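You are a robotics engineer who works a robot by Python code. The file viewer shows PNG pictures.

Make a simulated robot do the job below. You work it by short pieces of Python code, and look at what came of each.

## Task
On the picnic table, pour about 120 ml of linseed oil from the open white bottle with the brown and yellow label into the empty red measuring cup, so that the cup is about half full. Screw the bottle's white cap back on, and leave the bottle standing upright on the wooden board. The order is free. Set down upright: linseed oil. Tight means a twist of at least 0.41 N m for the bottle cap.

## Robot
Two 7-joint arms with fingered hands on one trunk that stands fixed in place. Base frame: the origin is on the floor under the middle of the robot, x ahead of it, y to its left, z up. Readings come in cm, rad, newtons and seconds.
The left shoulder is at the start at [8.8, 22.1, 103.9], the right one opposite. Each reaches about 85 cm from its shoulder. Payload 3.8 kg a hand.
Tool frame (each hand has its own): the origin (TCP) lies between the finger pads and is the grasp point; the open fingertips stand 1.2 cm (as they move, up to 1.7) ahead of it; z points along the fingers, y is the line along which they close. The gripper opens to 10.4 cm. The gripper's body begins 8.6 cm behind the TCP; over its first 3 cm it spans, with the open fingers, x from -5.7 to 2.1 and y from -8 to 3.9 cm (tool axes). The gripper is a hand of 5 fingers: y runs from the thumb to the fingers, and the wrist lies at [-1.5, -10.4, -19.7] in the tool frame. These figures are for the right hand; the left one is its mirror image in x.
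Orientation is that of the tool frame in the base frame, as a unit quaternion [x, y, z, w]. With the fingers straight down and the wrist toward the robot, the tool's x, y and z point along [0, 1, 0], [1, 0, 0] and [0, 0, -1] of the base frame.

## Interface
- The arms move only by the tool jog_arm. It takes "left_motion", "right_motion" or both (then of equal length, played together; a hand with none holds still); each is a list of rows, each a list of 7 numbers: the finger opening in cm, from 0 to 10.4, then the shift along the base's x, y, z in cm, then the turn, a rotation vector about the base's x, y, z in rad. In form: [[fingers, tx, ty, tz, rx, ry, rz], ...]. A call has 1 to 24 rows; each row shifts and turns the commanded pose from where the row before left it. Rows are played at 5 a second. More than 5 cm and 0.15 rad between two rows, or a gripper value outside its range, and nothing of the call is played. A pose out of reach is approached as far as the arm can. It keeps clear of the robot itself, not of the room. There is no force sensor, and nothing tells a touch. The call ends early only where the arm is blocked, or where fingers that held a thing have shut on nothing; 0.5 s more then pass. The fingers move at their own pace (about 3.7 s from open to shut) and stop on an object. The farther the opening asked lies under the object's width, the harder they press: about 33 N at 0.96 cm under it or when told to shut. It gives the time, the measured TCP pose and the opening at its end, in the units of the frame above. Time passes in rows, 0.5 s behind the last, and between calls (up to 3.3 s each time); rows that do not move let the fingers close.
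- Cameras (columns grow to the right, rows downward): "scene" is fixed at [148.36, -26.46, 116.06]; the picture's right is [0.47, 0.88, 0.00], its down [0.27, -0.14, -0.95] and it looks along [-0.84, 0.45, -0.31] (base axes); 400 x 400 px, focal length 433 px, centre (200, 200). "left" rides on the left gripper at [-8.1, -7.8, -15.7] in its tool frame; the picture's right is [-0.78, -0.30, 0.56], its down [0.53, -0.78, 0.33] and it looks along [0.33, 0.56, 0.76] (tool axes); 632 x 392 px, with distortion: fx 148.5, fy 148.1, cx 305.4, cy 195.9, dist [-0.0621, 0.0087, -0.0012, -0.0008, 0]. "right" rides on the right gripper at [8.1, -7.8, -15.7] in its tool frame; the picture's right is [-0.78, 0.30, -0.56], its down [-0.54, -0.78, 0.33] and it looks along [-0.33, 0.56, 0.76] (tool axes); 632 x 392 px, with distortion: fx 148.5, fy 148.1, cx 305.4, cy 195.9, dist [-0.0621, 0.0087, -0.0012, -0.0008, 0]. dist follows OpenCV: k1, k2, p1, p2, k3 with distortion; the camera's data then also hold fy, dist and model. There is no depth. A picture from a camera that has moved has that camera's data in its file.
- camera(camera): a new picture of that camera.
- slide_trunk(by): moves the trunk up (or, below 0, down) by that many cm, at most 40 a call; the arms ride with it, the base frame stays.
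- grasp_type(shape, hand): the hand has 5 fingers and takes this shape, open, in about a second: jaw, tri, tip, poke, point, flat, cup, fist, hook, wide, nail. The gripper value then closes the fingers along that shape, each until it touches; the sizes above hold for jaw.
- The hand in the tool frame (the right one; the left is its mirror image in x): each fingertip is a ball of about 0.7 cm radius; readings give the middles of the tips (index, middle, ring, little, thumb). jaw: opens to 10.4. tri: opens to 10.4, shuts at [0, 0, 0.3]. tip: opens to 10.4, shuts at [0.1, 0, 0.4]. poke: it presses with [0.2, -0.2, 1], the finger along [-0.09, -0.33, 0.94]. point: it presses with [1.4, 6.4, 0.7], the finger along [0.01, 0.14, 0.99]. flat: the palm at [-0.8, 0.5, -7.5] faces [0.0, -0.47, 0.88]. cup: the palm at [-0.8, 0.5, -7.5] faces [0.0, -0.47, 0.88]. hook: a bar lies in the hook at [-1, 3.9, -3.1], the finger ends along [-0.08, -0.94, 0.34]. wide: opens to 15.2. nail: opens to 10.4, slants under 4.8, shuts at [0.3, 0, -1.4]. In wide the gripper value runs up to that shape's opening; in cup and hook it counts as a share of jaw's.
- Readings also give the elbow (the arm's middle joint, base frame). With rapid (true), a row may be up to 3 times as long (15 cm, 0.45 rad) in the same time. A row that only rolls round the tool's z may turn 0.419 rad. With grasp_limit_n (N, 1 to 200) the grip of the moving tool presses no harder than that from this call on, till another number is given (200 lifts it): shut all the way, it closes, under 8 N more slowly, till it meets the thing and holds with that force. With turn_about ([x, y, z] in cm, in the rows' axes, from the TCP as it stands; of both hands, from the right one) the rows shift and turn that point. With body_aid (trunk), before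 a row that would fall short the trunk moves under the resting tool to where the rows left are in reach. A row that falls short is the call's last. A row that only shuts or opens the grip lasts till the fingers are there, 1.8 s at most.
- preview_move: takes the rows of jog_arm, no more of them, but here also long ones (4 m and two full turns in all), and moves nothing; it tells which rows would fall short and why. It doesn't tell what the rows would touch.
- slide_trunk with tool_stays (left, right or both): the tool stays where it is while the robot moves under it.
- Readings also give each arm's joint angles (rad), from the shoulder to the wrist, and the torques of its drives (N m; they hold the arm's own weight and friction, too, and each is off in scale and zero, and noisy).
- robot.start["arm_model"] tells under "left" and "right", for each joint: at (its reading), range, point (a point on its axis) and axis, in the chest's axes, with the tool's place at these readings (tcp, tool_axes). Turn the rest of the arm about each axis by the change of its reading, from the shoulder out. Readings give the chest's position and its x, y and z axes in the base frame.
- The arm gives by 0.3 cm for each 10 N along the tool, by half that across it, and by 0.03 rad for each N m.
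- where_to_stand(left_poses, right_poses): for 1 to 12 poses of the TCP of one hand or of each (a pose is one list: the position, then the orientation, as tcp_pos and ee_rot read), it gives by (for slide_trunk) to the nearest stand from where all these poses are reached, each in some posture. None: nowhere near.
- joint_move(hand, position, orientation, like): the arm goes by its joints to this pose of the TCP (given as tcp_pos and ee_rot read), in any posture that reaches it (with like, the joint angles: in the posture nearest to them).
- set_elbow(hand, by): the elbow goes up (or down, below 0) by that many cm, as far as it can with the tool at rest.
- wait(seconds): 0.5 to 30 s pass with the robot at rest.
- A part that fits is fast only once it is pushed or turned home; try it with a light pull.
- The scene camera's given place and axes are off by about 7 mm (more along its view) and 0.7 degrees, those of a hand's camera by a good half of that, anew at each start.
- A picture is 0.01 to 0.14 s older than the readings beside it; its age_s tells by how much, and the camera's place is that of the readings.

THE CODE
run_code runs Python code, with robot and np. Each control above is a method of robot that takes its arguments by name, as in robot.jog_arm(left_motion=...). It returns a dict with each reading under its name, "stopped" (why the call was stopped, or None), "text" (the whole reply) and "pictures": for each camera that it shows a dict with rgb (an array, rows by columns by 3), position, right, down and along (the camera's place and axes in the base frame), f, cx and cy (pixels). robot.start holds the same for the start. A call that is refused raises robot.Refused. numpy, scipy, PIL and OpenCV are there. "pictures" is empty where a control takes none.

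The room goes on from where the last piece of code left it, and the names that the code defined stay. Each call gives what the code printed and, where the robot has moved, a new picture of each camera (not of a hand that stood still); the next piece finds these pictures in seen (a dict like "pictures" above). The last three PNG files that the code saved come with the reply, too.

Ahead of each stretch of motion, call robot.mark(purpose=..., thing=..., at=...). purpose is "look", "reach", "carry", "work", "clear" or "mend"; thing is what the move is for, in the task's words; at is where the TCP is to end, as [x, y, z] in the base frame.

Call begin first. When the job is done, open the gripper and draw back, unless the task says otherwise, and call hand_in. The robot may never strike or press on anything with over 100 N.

Request:
begin()

```text
The code runs in /workdir/runs/start0.
time: 0.0
left_tcp_pos: [34.27, 43.39, 112.56]
left_ee_rot: [0.707, 0.707, 0.0, 0.0]
left_grip_width: 10.37
left_shape: jaw
left_fingertips: [[-0.54, 5.76, 0.27], [1.06, 5.83, 0.28], [2.77, 5.98, -0.05], [4.29, 5.65, -1.96], [0.03, -5.98, 0.15]]
left_joint angles: [-0.005, 1.463, 1.381, 1.974, 1.695, -2.011, 0.33]
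left_joint torques: [5.12, 12.12, 4.06, -0.93, -0.18, 0.74, 0.07]
left_elbow: [9.38, 51.55, 103.81]
right_tcp_pos: [42.52, 6.86, 117.94]
right_ee_rot: [0.708, 0.707, 0.0, -0.001]
right_grip_width: 10.37
right_shape: jaw
right_fingertips: [[0.59, 5.88, 0.36], [-1.04, 5.85, 0.42], [-2.83, 5.89, -0.03], [-4.33, 5.69, -1.94], [0.02, -5.84, 0.2]]
right_joint angles: [2.435, 0.129, -1.129, 1.504, -1.663, 2.0, -1.799]
right_joint torques: [11.12, 3.31, 5.23, -2.83, -0.63, -0.19, -0.03]
right_elbow: [32.25, -23.0, 121.22]
trunk travel left (down, up): [-13.1, 32.5]
chest position: [4.89, -0.06, 104.96]
chest axes: [[0.962, 0.0003, -0.2729], [-0.0004, 1.0, -0.0001], [0.2729, 0.0002, 0.962]]
at 0 s; pictures: scene, right, left
```

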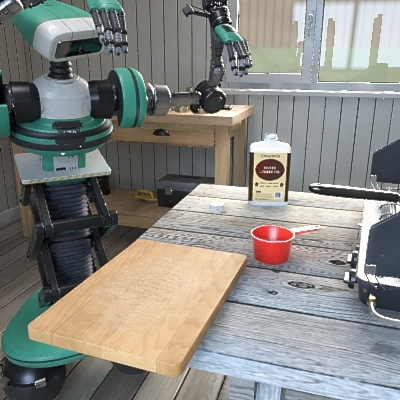

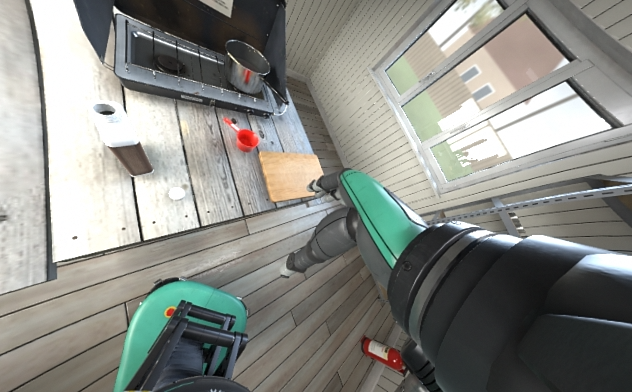

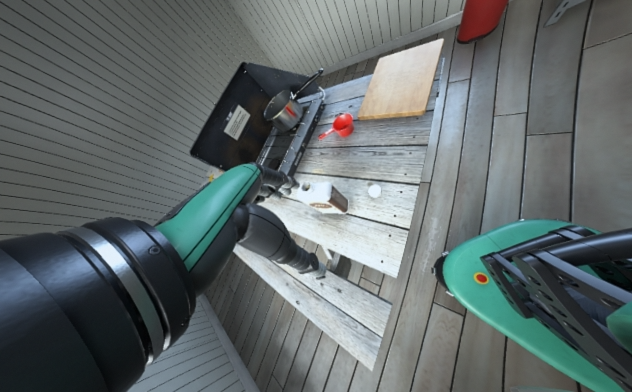

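```python
import cv2, json
from PIL import Image
S=robot.start
print(S.keys())
for k,v in S['pictures'].items():
    print(k,{a:(b if a!='rgb' else b.shape) for a,b in v.items()})
print(S['arm_model'])
def save(img,name,box=None,s=3):
    if isinstance(img,dict): img=img['rgb']
    im=Image.fromarray(np.asarray(img).astype(np.uint8))
    if box: im=im.crop(box)
    im=im.resize((int(im.width*s),int(im.height*s)),Image.BICUBIC); im.save(name)
P0=S['pictures']
save(P0['scene'],'a.png',s=3)
save(P0['right'],'b.png',(40,0,360,260),4)
save(P0['left'],'c.png',(220,20,480,290),4)
```

```text
dict_keys(['stopped', 'text', 'time', 'left_tcp_pos', 'left_ee_rot', 'left_grip_width', 'left_shape', 'left_fingertips', 'left_joint angles', 'left_joint torques', 'left_elbow', 'right_tcp_pos', 'right_ee_rot', 'right_grip_width', 'right_shape', 'right_fingertips', 'right_joint angles', 'right_joint torques', 'right_elbow', 'trunk travel left (down, up)', 'chest position', 'chest axes', 'pictures', 'arm_model'])
scene {'position': array([148.36, -26.46, 116.06]), 'right': array([0.4689, 0.8832, 0.    ]), 'down': array([ 0.2701, -0.1434, -0.9521]), 'along': array([-0.8409,  0.4465, -0.3058]), 'f': 433.4, 'cx': 200.0, 'cy': 200.0, 'age_s': 0.044, 'rgb': (400, 400, 3)}
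right {'position': array([ 34.71,  14.92, 133.6 ]), 'right': array([ 0.2977, -0.7763,  0.5556]), 'down': array([-0.7769, -0.5353, -0.3317]), 'along': array([ 0.5549, -0.333 , -0.7624]), 'f': 148.5, 'cx': 305.4, 'cy': 195.9, 'fy': 148.1, 'dist': array([-0.0621,  0.0087, -0.0012, -0.0008,  0.    ]), 'model': 'radial', 'age_s': 0.04, 'rgb': (392, 632, 3)}
left {'position': array([ 26.32,  35.04, 128.27]), 'right': array([-0.2963, -0.7758, -0.5571]), 'down': array([-0.7774,  0.5347, -0.3311]), 'along': array([ 0.5547,  0.335 , -0.7616]), 'f': 148.5, 'cx': 305.4, 'cy': 195.9, 'fy': 148.1, 'dist': array([-0.0621,  0.0087, -0.0012, -0.0008,  0.    ]), 'model': 'radial', 'age_s': 0.041, 'rgb': (392, 632, 3)}
{'left': {'at': [-0.00436, 1.46293, 1.38021, 1.97449, 1.69454, -2.0101, 0.33022], 'range': [[-1.15192, 2.96706], [-0.40143, 2.56563], [-2.56563, 2.56563], [0.03491, 2.51327], [-2.86234, 2.86234], [-2.00713, 2.00713], [-3.00197, 3.00197]], 'point': [[3.97, 15.19, 0.02], [3.97, 22.1, 0.02], [3.96, 30.81, -0.92], [4.52, 51.44, -0.23], [6.62, 51.19, 10.47], [10.59, 44.64, 31.42], [14.97, 44.64, 28.09]], 'axis': [[0.0, -1.0, -0.0001], [1.0, 0.0, -0.0041], [0.0005, -0.9942, 0.1075], [0.9811, -0.0203, -0.1924], [-0.1782, 0.2934, -0.9392], [-0.1961, -0.9459, -0.2583], [-0.797, 0.0003, 0.604]], 'slides': [False, False, False, False, False, False, False], 'tcp': [26.02, 43.14, 15.29], 'tool_axes': [[0.0003, 1.0, 0.0], [0.962, -0.0003, 0.273], [0.273, -0.0001, -0.962]]}, 'right': {'at': [2.43543, 0.12863, -1.1287, 1.50412, -1.66382, 1.99945, -1.79909], 'range': [[-1.15192, 2.96706], [-0.40143, 2.56563], [-2.56563, 2.56563], [0.03491, 2.51327], [-2.86234, 2.86234], [-2.00713, 2.00713], [-3.00197, 3.00197]], 'point': [[3.97, -15.22, 0.02], [3.97, -22.12, 0.02], [9.6, -23.25, 6.63], [22.02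, -23.22, 23.14], [21.79, -14.48, 29.65], [17.18, 5.27, 38.91], [21.56, 5.28, 35.59]], 'axis': [[0.0, -1.0, -0.0001], [0.761, 0.0001, -0.6488], [0.6434, -0.1284, 0.7547], [-0.7234, -0.4244, 0.5446], [-0.207, 0.8858, 0.4153], [-0.5885, 0.2264, -0.7761], [0.7969, 0.0003, -0.6042]], 'slides': [False, False, False, False, False, False, False], 'tcp': [32.6, 6.78, 22.79], 'tool_axes': [[-0.0002, 1.0, 0.0002], [0.9621, 0.0001, 0.2728], [0.2728, 0.0002, -0.9621]]}}
at 0 s; pictures: a.png, b.png, c.png
```

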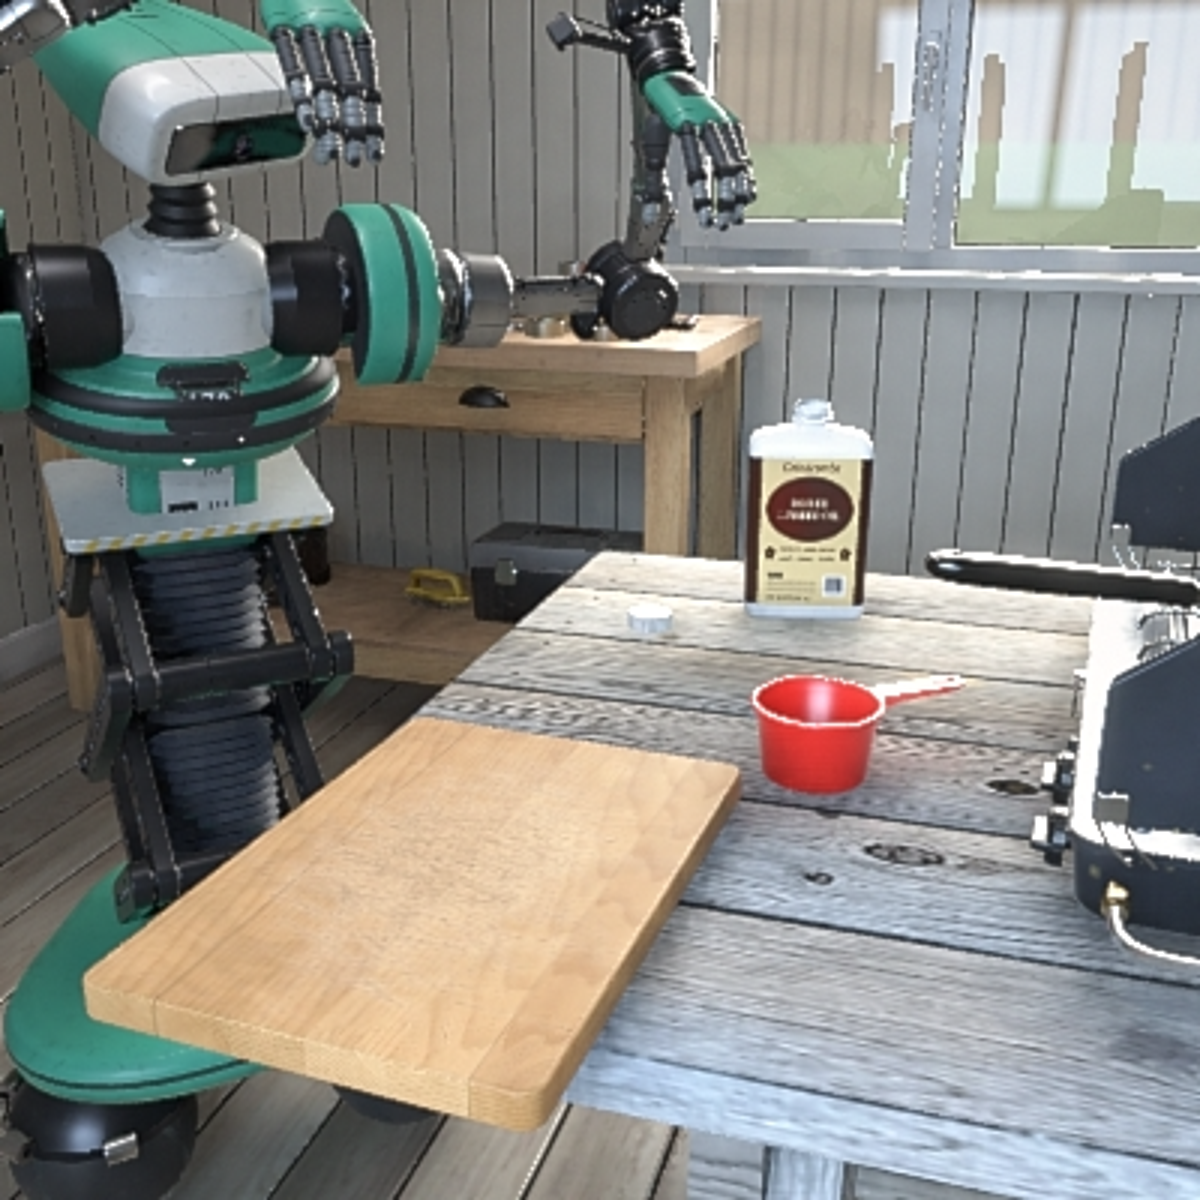

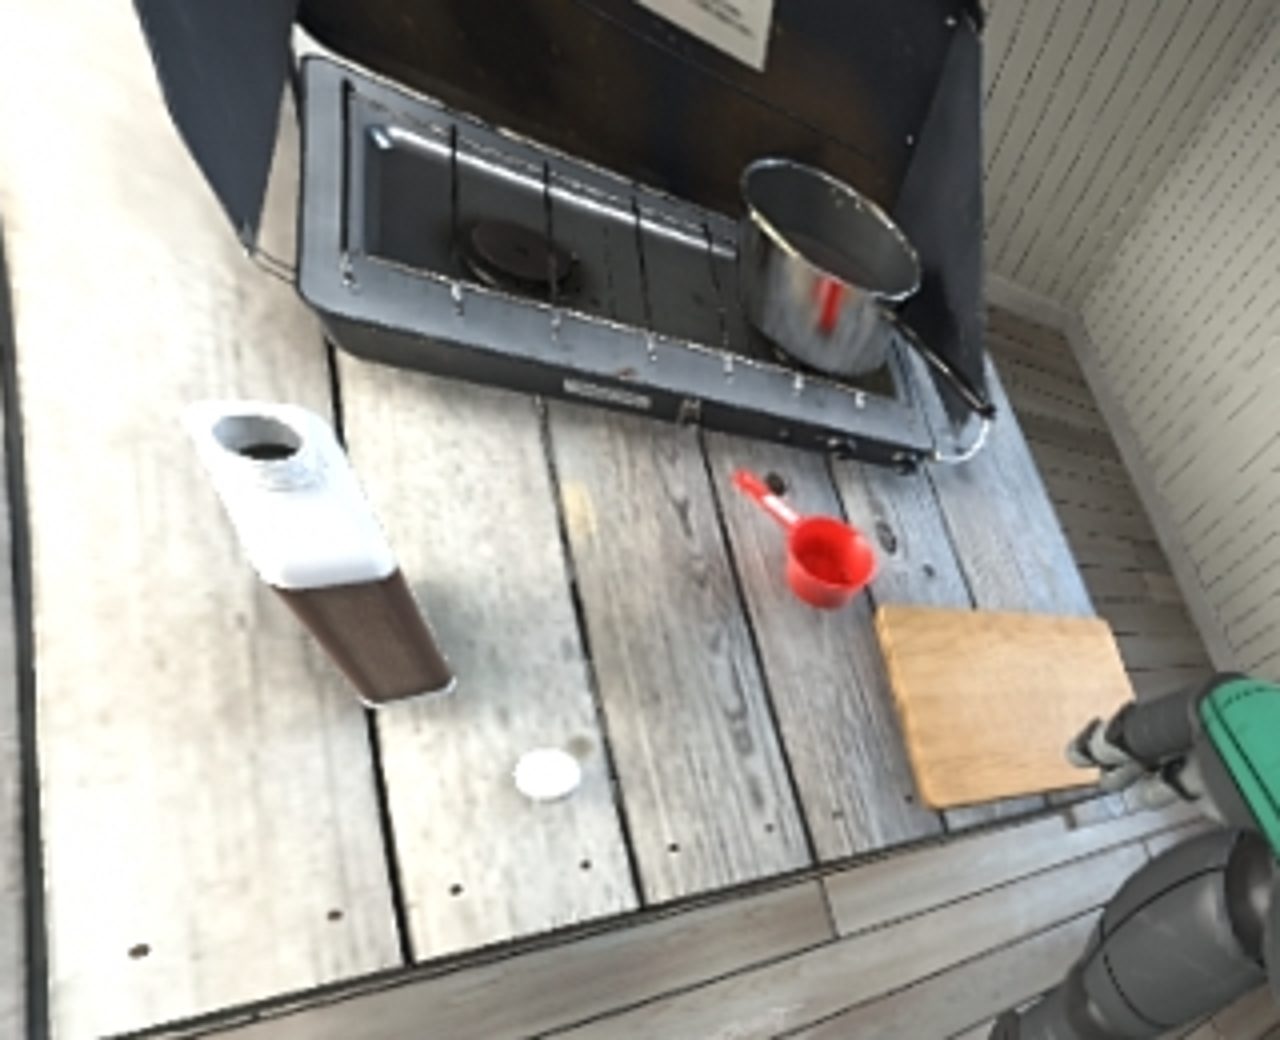

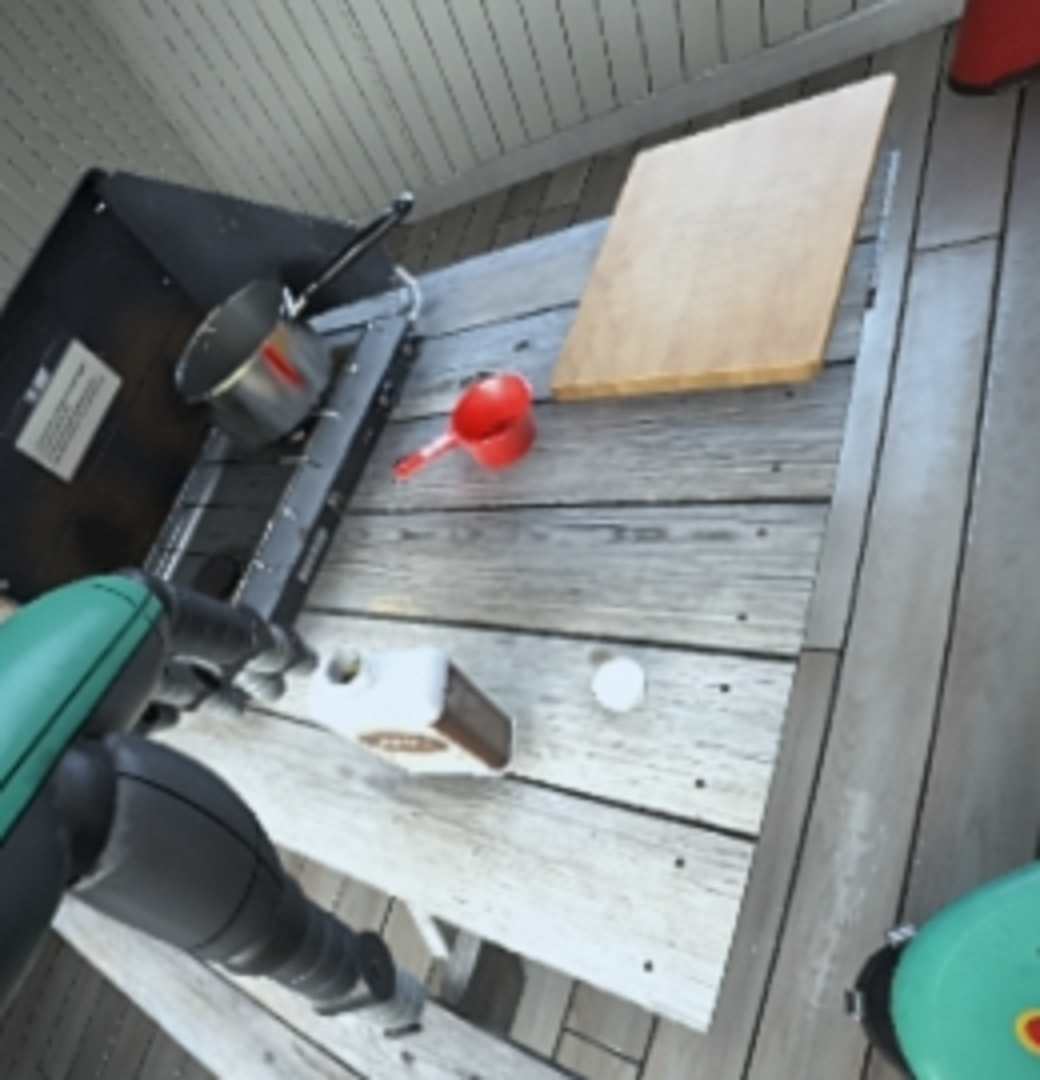

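```python
from scipy.spatial.transform import Rotation as Rot
np.set_printoptions(precision=2,suppress=True,linewidth=150)
def K(p): return np.array([[p['f'],0,p['cx']],[0,p.get('fy',p['f']),p['cy']],[0,0,1.]])
def D(p): return np.array(p.get('dist',np.zeros(5)),float)
def RC(p): return np.array([p['right'],p['down'],p['along']]).T
def ray(p,u,v):
    x=cv2.undistortPointsIter(np.array([[[u,v]]],float),K(p),D(p),None,None,(3,100,1e-9))[0,0]
    d=RC(p)@np.array([x[0],x[1],1]); return np.array(p['position'],float),d/np.linalg.norm(d)
def proj(p,X):
    X=np.atleast_2d(np.array(X,float)); Xc=(X-p['position'])@RC(p)
    return cv2.projectPoints(Xc,np.zeros(3),np.zeros(3),K(p),D(p))[0][:,0]
def tri(obs):
    A=np.zeros((3,3));b=np.zeros(3);rs=[ray(*o) for o in obs]
    for o,d in rs:
        M=np.eye(3)-np.outer(d,d);A+=M;b+=M@o
    X=np.linalg.solve(A,b)
    return X,np.array([np.linalg.norm(np.cross(X-o,d)) for o,d in rs])
def onz(p,u,v,z):
    o,d=ray(p,u,v); return o+d*(z-o[2])/d[2]
sc,rr,ll=P0['scene'],P0['right'],P0['left']
A=lambda u,v:(sc,u/3-.5,v/3-.5)
B=lambda u,v:(rr,40+u/4-.5,v/4-.5)
C=lambda u,v:(ll,220+u/4-.5,20+v/4-.5)
for n,o in dict(mouth=[A(813,403),B(257,435),C(343,667)],cap=[A(650,610),B(547,772),C(618,684)],cup=[A(819,699),B(832,551),C(492,407)],
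  handle=[A(960,681),B(738,475),C(398,472)],b1=[A(740,767),B(878,606),C(552,388)],b2=[A(418,716),B(927,806),C(820,364)],b3=[A(535,1100),B(1105,620),C(638,154)],b4=[A(80,980),C(895,73)],
  tcorner=[A(603,552),C(708,1032)],pothandle=[A(928,565),B(990,412),C(405,203)],knot=[A(818,878),B(928,571),C(522,346)]).items():
    print(n,*tri(o))
save(sc,'a.png',(195,120,335,280),8)
save(rr,'b.png',(80,90,200,210),9)
save(ll,'c.png',(285,160,395,230),10)
```

```text
mouth [51.49 47.25 96.77] [0.11 0.59 0.67]
cap [48.18 32.19 77.95] [0.26 0.27 0.52]
cup [80.97 26.51 81.93] [0.1  0.49 0.53]
handle [82.38 38.25 81.61] [0.11 0.71 0.79]
b1 [81.43 19.89 78.39] [0.17 0.45 0.54]
b2 [63.13  3.86 78.49] [0.46 0.58 0.47]
b3 [105.41  -6.4   78.17] [0.48 0.63 0.72]
b4 [ 87.69 -23.    78.64] [0.29 0.29]
tcorner [22.88 40.61 76.28] [0.22 0.22]
pothandle [96.58 21.67 96.59] [0.52 0.48 0.97]
knot [92.96 18.02 76.24] [0.25 0.56 0.72]
at 0 s; pictures: a.png, b.png, c.png
```

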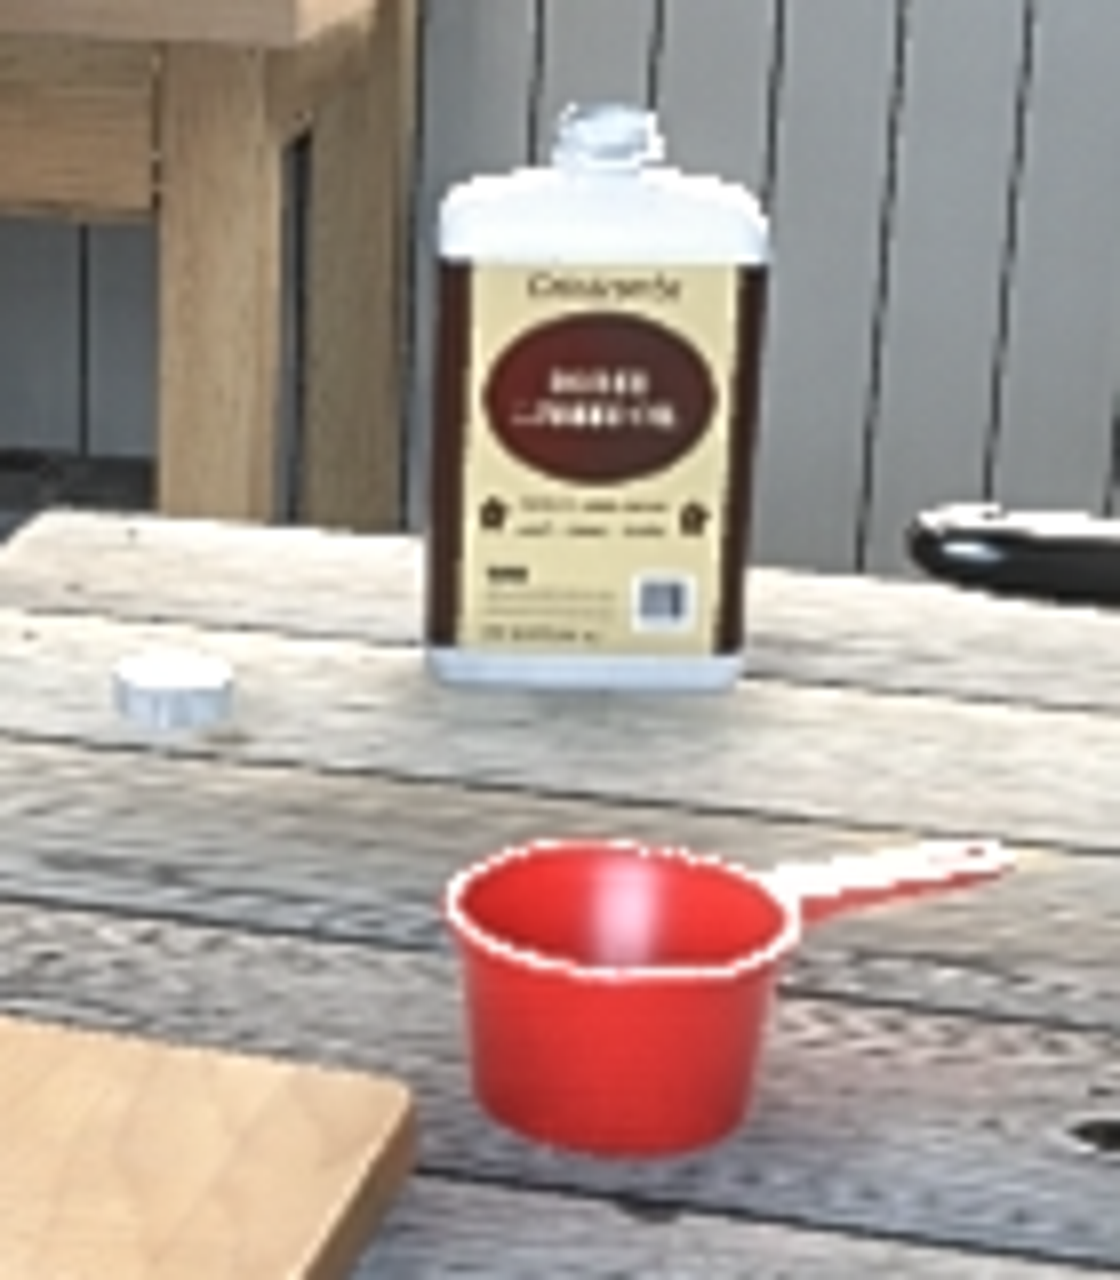

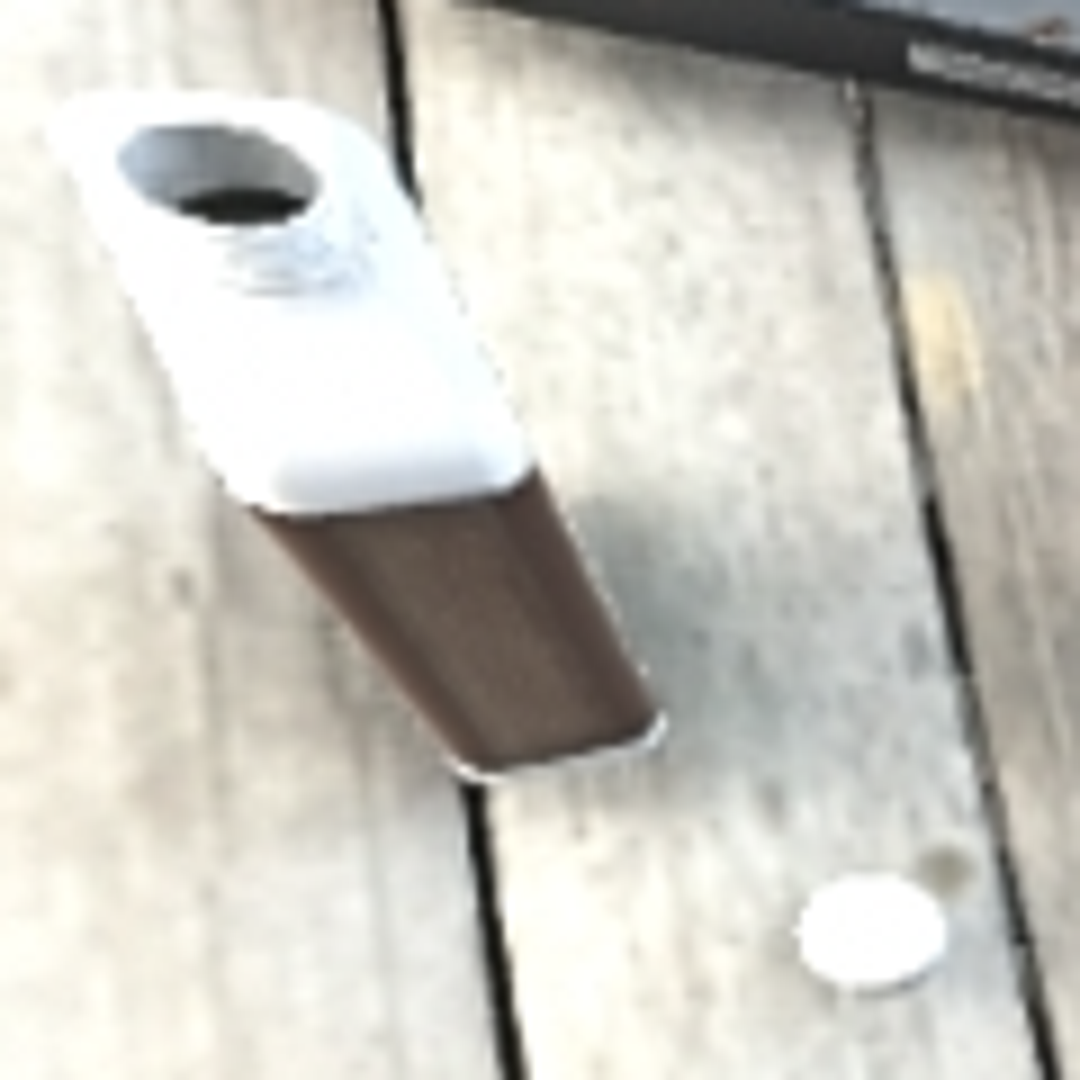

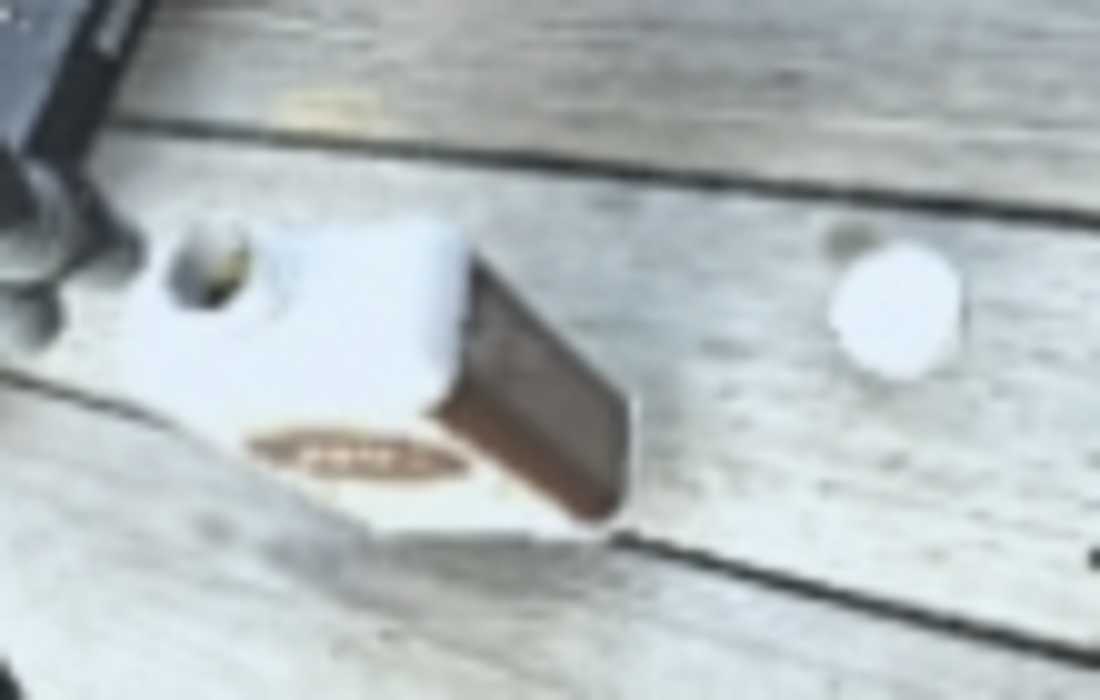

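```python
def ortho(p,z,x0,x1,y0,y1,s):
    xs=np.arange(x1,x0,-1/s);ys=np.arange(y1,y0,-1/s)
    X,Y=np.meshgrid(xs,ys,indexing='ij');Pt=np.stack([X.ravel(),Y.ravel(),np.full(X.size,z)],1)
    uv=fproj(p,Pt).reshape(X.shape+(2,)).astype(np.float32)
    return cv2.remap(np.ascontiguousarray(p['rgb']).astype(np.uint8),uv[...,0],uv[...,1],cv2.INTER_CUBIC)
def fproj(p,X):
    X=np.atleast_2d(np.array(X,float));Xc=(X-p['position'])@RC(p)
    zz=np.maximum(Xc[:,2],1e-3);x=Xc[:,0]/zz;y=Xc[:,1]/zz;r2=x*x+y*y;k1,k2,p1,p2,k3=D(p)
    f=1+k1*r2+k2*r2**2
    xd=x*f+2*p1*x*y+p2*(r2+2*x*x);yd=y*f+p1*(r2+2*y*y)+2*p2*x*y
    return np.clip(np.stack([p['f']*xd+p['cx'],p.get('fy',p['f'])*yd+p['cy']],1),-1e4,1e4)
def grid(im,x0,x1,y0,y1,s,st=10):
    im=im.copy()
    for x in range(int(np.ceil(x0/st)*st),int(x1)+1,st):
        r=int((x1-x)*s);cv2.line(im,(0,r),(im.shape[1],r),(0,160,255),1);cv2.putText(im,str(x),(2,r-2),0,.45,(255,0,0),1)
    for y in range(int(np.ceil(y0/st)*st),int(y1)+1,st):
        c=int((y1-y)*s);cv2.line(im,(c,0),(c,im.shape[0]),(0,160,255),1);cv2.putText(im,str(y),(c+2,12),0,.45,(255,0,0),1)
    return im
a=(15,125,-35,90,8)
for n,p in zip('abc',(sc,rr,ll)): Image.fromarray(grid(ortho(p,76.1,*a),*a)).save(n+'.png')
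```

```text
at 0 s; pictures: a.png, b.png, c.png
```

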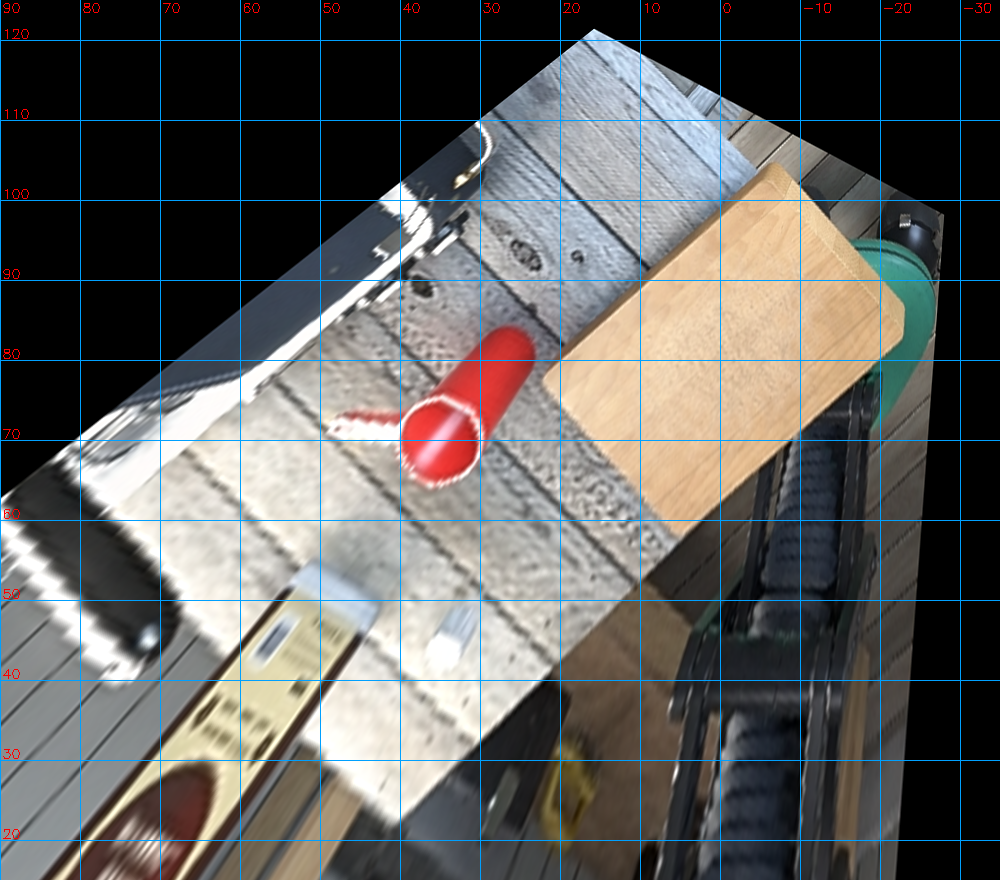

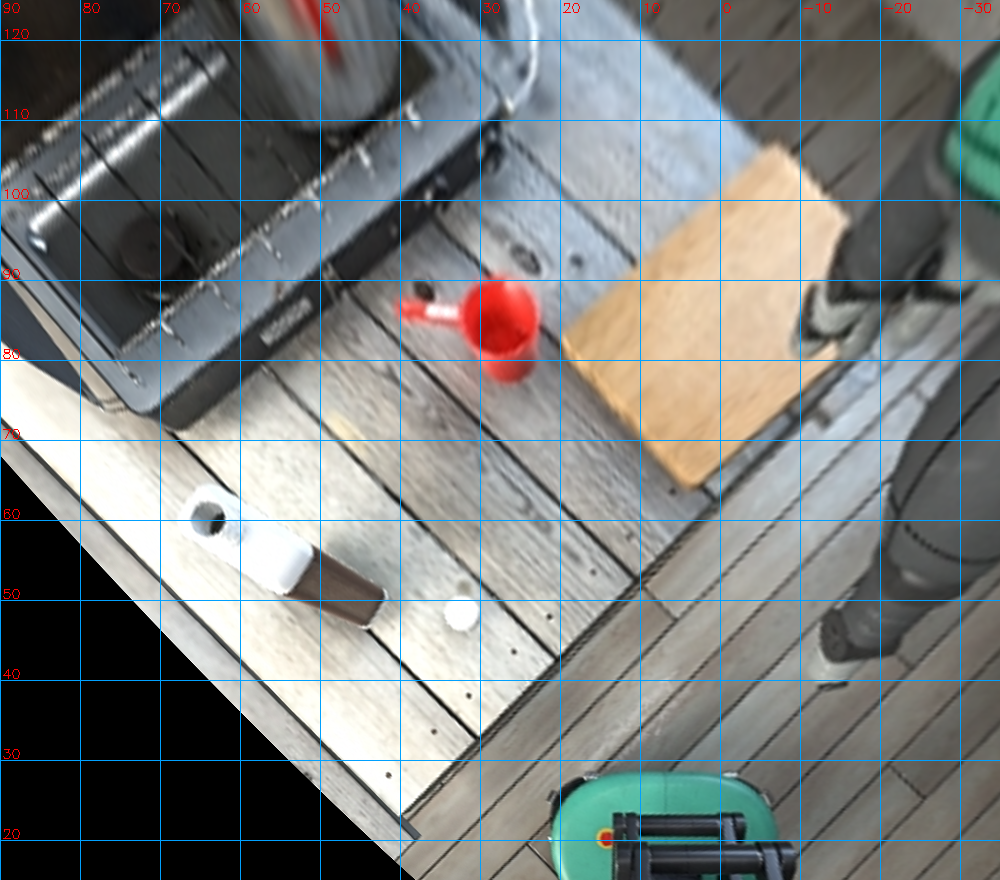

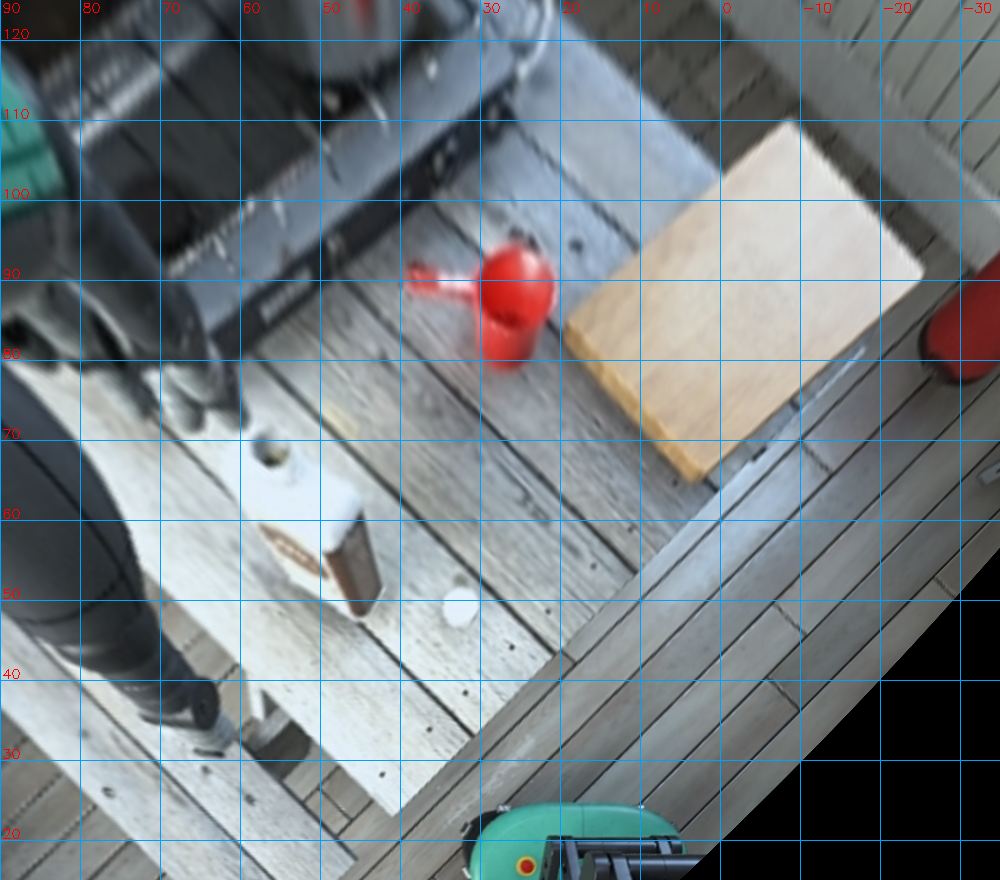

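```python
from scipy.optimize import least_squares
def o2p(p,c,r): return fproj(p,[125-r/8,90-c/8,76.1])[0]
def blob(p,uv,rad=2):
    g=np.asarray(p['rgb']).astype(np.float32).mean(2)
    up=cv2.resize(cv2.getRectSubPix(g,(21,21),(float(round(uv[0])),float(round(uv[1])))),None,fx=10,fy=10,interpolation=cv2.INTER_CUBIC)
    d=cv2.GaussianBlur(up,(0,0),7)-cv2.GaussianBlur(up,(0,0),22)
    c=(np.array(uv)-np.round(uv)+10.5)*10-.5
    yy,xx=np.mgrid[:210,:210];d[(xx-c[0])**2+(yy-c[1])**2>(rad*10)**2]=1e3
    i=np.unravel_index(d.argmin(),d.shape);return np.round(uv)+(np.array([i[1],i[0]])+.5)/10-10.5
F={'n1':dict(right=(388,775),left=(382,774),scene=(385,787)),'n2':dict(right=(433,732),left=(429,729),scene=(431,738)),'n3':dict(right=(469,696),left=(465,692)),
'n4':dict(right=(514,651),left=(512,647),scene=(512,655)),'n5':dict(right=(550,617),left=(548,611)),'n6':dict(right=(593,572),left=(594,566)),'n7':dict(right=(673,491),left=(677,482)),
'k1':dict(right=(576,261),left=(576,245),scene=(577,256)),'k2':dict(right=(525,260),scene=(525,256)),'k3':dict(right=(424,291),scene=(421,287))}
OBS=[] # (point, cam, pic, uv, sigma)
for n,d in F.items():
    for c,cr in d.items():
        uv=o2p(P0[c],*cr)
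        if n[0]=='n': uv=blob(P0[c],uv,1)
        OBS.append((n,c,P0[c],uv,.3 if n[0]=='n' else .5))
nm={id(sc):'scene',id(rr):'right',id(ll):'left'}
for n,o in dict(Mouth=[(sc,195+608/8-.5,120+114/8-.5),(rr,80+219/9-.5,90+174/9-.5),(ll,285+210/10-.5,160+267/10-.5)],Cup=[(sc,195+624/8-.5,120+908/8-.5),B(832,551),C(492,407)],
  Pot=[A(935,565),B(987,411),C(403,205)]).items():
    for p,u,v in o: OBS.append((n,nm[id(p)],p,np.array([u,v]),.5 if n!='Pot' else 1.2))
CAL={c:np.zeros(6) for c in P0}
def cal(p,c,e=None):
    e=CAL[c] if e is None else e
    R=RC(p);q=dict(p);q['position']=np.array(p['position'])+R@e[:3];R2=R@Rot.from_rotvec(e[3:]).as_matrix()
    q['right'],q['down'],q['along']=R2.T;return q
KNOWN=[] # (X, cam, pic, uv, sigma)
def bundle():
    names=sorted({o[0] for o in OBS});cams=['scene','right','left']
    X0=[tri([(cal(o[2],o[1]),*o[3]) for o in OBS if o[0]==n])[0] for n in names]
    sig={'scene':np.array([.45,.45,.8,.008,.008,.008]),'right':np.array([.25,.25,.3,.0045,.0045,.0045])};sig['left']=sig['right']
    def res(x):
        E={c:x[6*i:6*i+6] for i,c in enumerate(cams)};zt=x[18];X=dict(zip(names,x[19:].reshape(-1,3)))
        r=[(fproj(cal(p,c,E[c]),X[n])[0]-uv)/s for n,c,p,uv,s in OBS]
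        r+=[(fproj(cal(p,c,E[c]),Xk)[0]-uv)/s for Xk,c,p,uv,s in KNOWN]
        r+=[E[c]/sig[c] for c in cams]
        r+=[[(X[n][2]-zt)/.05] for n in names if n[0].islower()]
        return np.concatenate(r)
    s=least_squares(res,np.concatenate([CAL[c] for c in cams]+[[76.1]]+X0),loss='soft_l1',x_scale='jac')
    sd=np.sqrt(np.diag(np.linalg.inv(s.jac.T@s.jac)))
    for i,c in enumerate(cams): CAL[c]=s.x[6*i:6*i+6];print(c,CAL[c][:3],np.degrees(CAL[c][3:]),'sd',sd[6*i:6*i+3],np.degrees(sd[6*i+3:6*i+6]))
    print('table',s.x[18],sd[18],'rms',np.sqrt(np.mean(s.fun**2)))
    for i,o in enumerate(OBS+KNOWN):
        if np.abs(s.fun[2*i:2*i+2]).max()>2: print('out',o[0],o[1],s.fun[2*i:2*i+2])
    return dict(zip(names,s.x[19:].reshape(-1,3))),s.x[18]
PT,ZT=bundle();print(PT)
def pose(r,h): return np.array(r[h+'_tcp_pos'],float),Rot.from_quat(r[h+'_ee_rot']).as_matrix()
def tips(r,h):
    p,R=pose(r,h);return p+np.array(r[h+'_fingertips'])@R.T
def over(p,name,box,s,pts=(),lines=(),rad=3):
    im=np.array(Image.fromarray(np.asarray(p['rgb']).astype(np.uint8)).crop(box).resize((int((box[2]-box[0])*s),int((box[3]-box[1])*s)),Image.BICUBIC))
    f=lambda X:((fproj(p,X)+.5-box[:2])*s)
    for L in lines: cv2.polylines(im,[np.round(f(L)*16).astype(np.int32)],False,(0,255,0),1,cv2.LINE_AA,4)
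    if len(pts):
        for q in f(pts): cv2.circle(im,tuple(int(a) for a in q),rad,(255,0,255),-1)
    if name: Image.fromarray(im).save(name)
    return im
_=over(cal(sc,'scene'),'a.png',(80,0,270,95),7,np.vstack([tips(S,'left'),tips(S,'right')]))
_=over(cal(rr,'right'),'b.png',(260,150,400,290),7,tips(S,'right'))
_=over(cal(ll,'left'),'c.png',(220,150,360,290),7,tips(S,'left'))
```

```text
scene [0.09 0.   0.27] [-0.09  0.18 -0.14] sd [0.39 0.41 0.79] [0.18 0.2  0.31]
right [ 0.35 -0.22 -0.61] [ 0.04 -0.06  0.18] sd [0.38 0.32 0.49] [0.18 0.23 0.25]
left [0.42 0.18 0.48] [-0.12  0.08  0.04] sd [0.42 0.31 0.48] [0.22 0.24 0.19]
table 76.11979027629002 0.4830959406185501 rms 0.5494376453989527
{'Cup': array([81.28, 26.72, 81.67]), 'Mouth': array([51.54, 47.5 , 96.55]), 'Pot': array([96.83, 21.9 , 96.23]), 'k1': array([93.23, 18.14, 76.11]), 'k2': array([93.27, 24.59, 76.12]), 'k3': array([89.46, 37.5 , 76.12]), 'n1': array([28.14, 42.01, 76.1 ]), 'n2': array([33.63, 36.32, 76.13]), 'n3': array([38.15, 31.86, 76.12]), 'n4': array([43.71, 26.13, 76.14]), 'n5': array([48.18, 21.65, 76.12]), 'n6': array([53.74, 16.07, 76.12]), 'n7': array([64.05,  5.98, 76.12])}
at 0 s; pictures: a.png, b.png, c.png
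```

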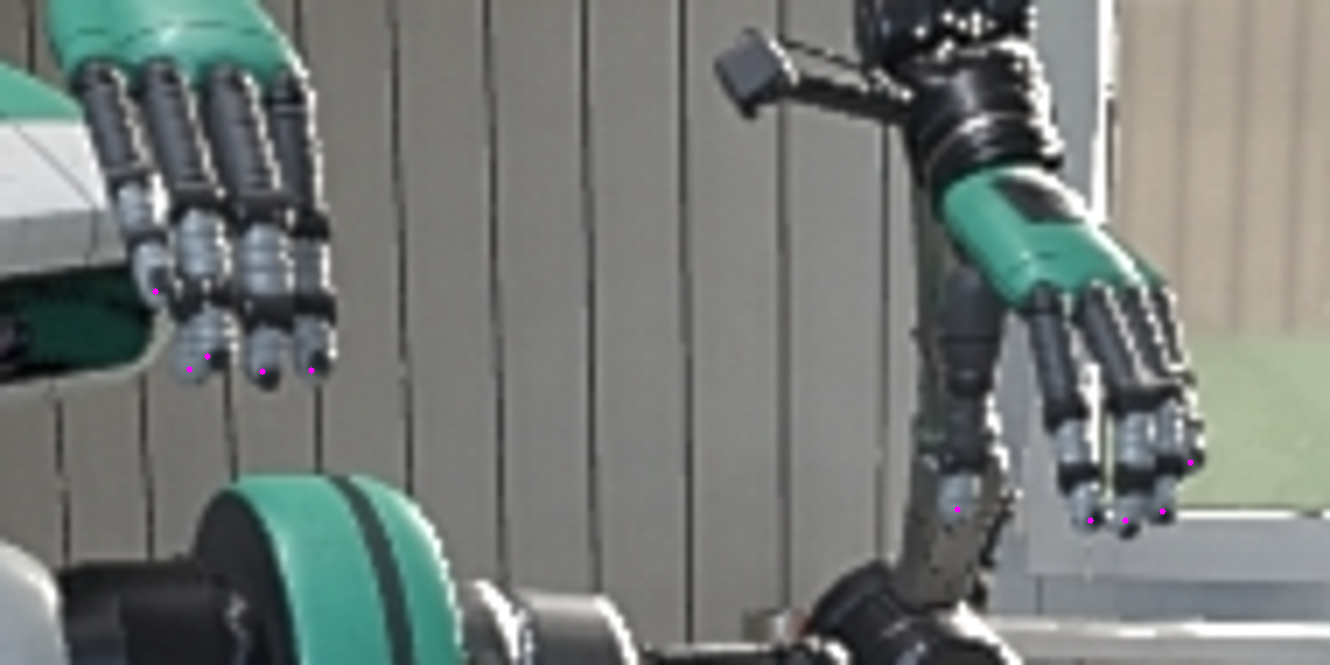

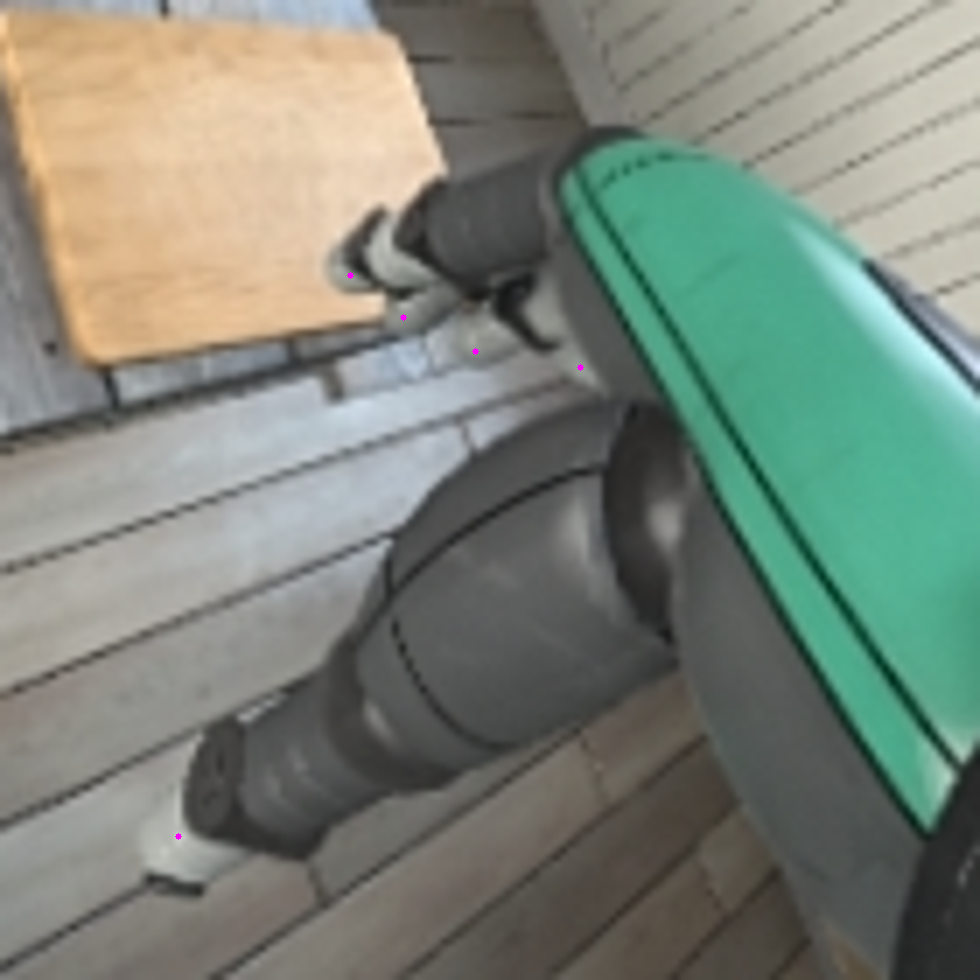

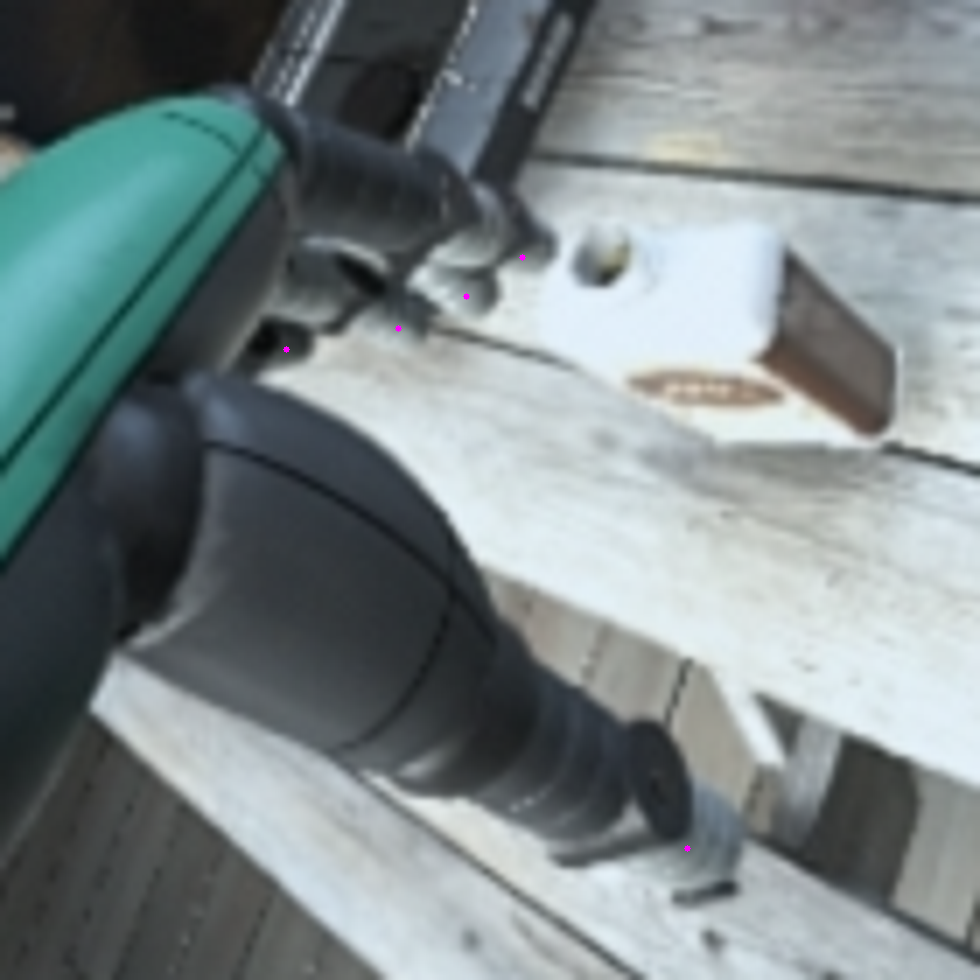

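```python
def rrect(w,d,r,n=8):
    pts=[]
    for k,(sx,sy) in enumerate([(1,1),(-1,1),(-1,-1),(1,-1)]):
        for t in np.linspace(k*np.pi/2,(k+1)*np.pi/2,n): pts.append([sx*(w/2-r)+r*np.cos(t),sy*(d/2-r)+r*np.sin(t)])
    return np.array(pts+[pts[0]])
def circ(c,r,R=np.eye(3),n=48):
    t=np.linspace(0,2*np.pi,n);return np.array(c)+np.stack([r*np.cos(t),r*np.sin(t),0*t],1)@R.T
Rz=lambda d:Rot.from_euler('z',d,degrees=True).as_matrix()
Rx=lambda d:Rot.from_euler('x',d,degrees=True).as_matrix()
Ry=lambda d:Rot.from_euler('y',d,degrees=True).as_matrix()
s0,r0,l0=cal(sc,'scene'),cal(rr,'right'),cal(ll,'left')
def pdist(uv,poly):
    a=poly[:-1];b=poly[1:];ab=b-a;t=np.clip(((uv-a)*ab).sum(1)/np.maximum((ab*ab).sum(1),1e-9),0,1);return np.linalg.norm(a+t[:,None]*ab-uv,axis=1).min()
a_=lambda u,v:np.array([195+u/8-.5,120+v/8-.5]);b_=lambda u,v:np.array([80+u/9-.5,90+v/9-.5]);c_=lambda u,v:np.array([285+u/10-.5,160+v/10-.5])
def ring(x,z):
    q=rrect(x[3],x[4],x[5]);return np.c_[q,np.zeros(len(q))]@Rz(x[2]).T+[x[0],x[1],z]
def res(x):
    r=[]
    top=ring(x,x[6]);bot=ring(x,x[7])
    for p,ring_,pts in [(s0,top,[a_(470,263),a_(600,266),a_(740,267)]),(s0,bot,[a_(460,650),a_(600,653),a_(715,657)]),
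        (r0,top,[b_(250,508),b_(300,519),b_(400,510),b_(500,493),b_(535,466)]),(r0,bot,[b_(452,758),b_(490,771),b_(570,756),b_(640,735),b_(660,710)]),
        (l0,top,[c_(472,255),c_(467,320),c_(458,378),c_(425,412)]),(l0,bot,[c_(630,400),c_(630,460),c_(622,505),c_(585,524)])]:
        poly=fproj(p,ring_)
        if p is s0: poly=fproj(p,ring_[19:29])
        r+=[pdist(q,poly) for q in pts]
    t=fproj(s0,top);b=fproj(s0,bot)
    r+=[t[:,0].min()-a_(437,0)[0],t[:,0].max()-a_(770,0)[0],b[:,0].min()-a_(425,0)[0],b[:,0].max()-a_(746,0)[0]]
    t=fproj(r0,top);b=fproj(r0,bot)
    r+=[pdist(b_(350,635),np.array([t[12],b[12]])),pdist(b_(597,585),np.array([t[23],b[23]]))][1:]
    r+=[pdist(b_(470,335),t),pdist(b_(170,410),t)*.5]
    r+=[(x[0]-PT['Mouth'][0])/.15,(x[1]-PT['Mouth'][1])/.15,(x[5]-1.1)/.3]
    return r
s=least_squares(res,[51.5,47.5,60,11.4,5.8,1.1,91.8,77.4]);print(s.x,s.fun);xb=s.x
L=[ring(xb,xb[6]),ring(xb,xb[7]),circ(PT['Mouth'],1.4),circ(PT['Mouth'],1.7),circ(PT['Cup'],4.35),circ([*PT['Cup'][:2],ZT],3.6)]
cap=tri([(s0,*a_(173,672)),(r0,*b_(870,925)),(l0,*c_(893,310))]);print(cap)
L+=[circ(cap[0],2.05),circ([*cap[0][:2],ZT],2.05)]
_=over(s0,'a.png',(195,120,335,280),8,lines=L);_=over(r0,'b.png',(80,90,200,210),9,lines=L);_=over(l0,'c.png',(285,160,395,230),10,lines=L)
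```

```text
[51.52 47.56 58.01 11.37  5.58  1.11 91.78 77.86] [ 0.17  0.08  0.25  0.08  0.04  0.19  0.02  0.04  0.4   0.04  0.24  0.12  0.01  0.17  0.28  0.    0.03  0.17  0.    0.14  0.18  0.09  0.28  0.56
 -0.19  0.04 -0.48 -0.26  0.09  0.28  0.83 -0.11  0.35  0.04]
(array([48.29, 32.52, 77.56]), array([0.14, 0.13, 0.13]))
at 0 s; pictures: a.png, b.png, c.png
```

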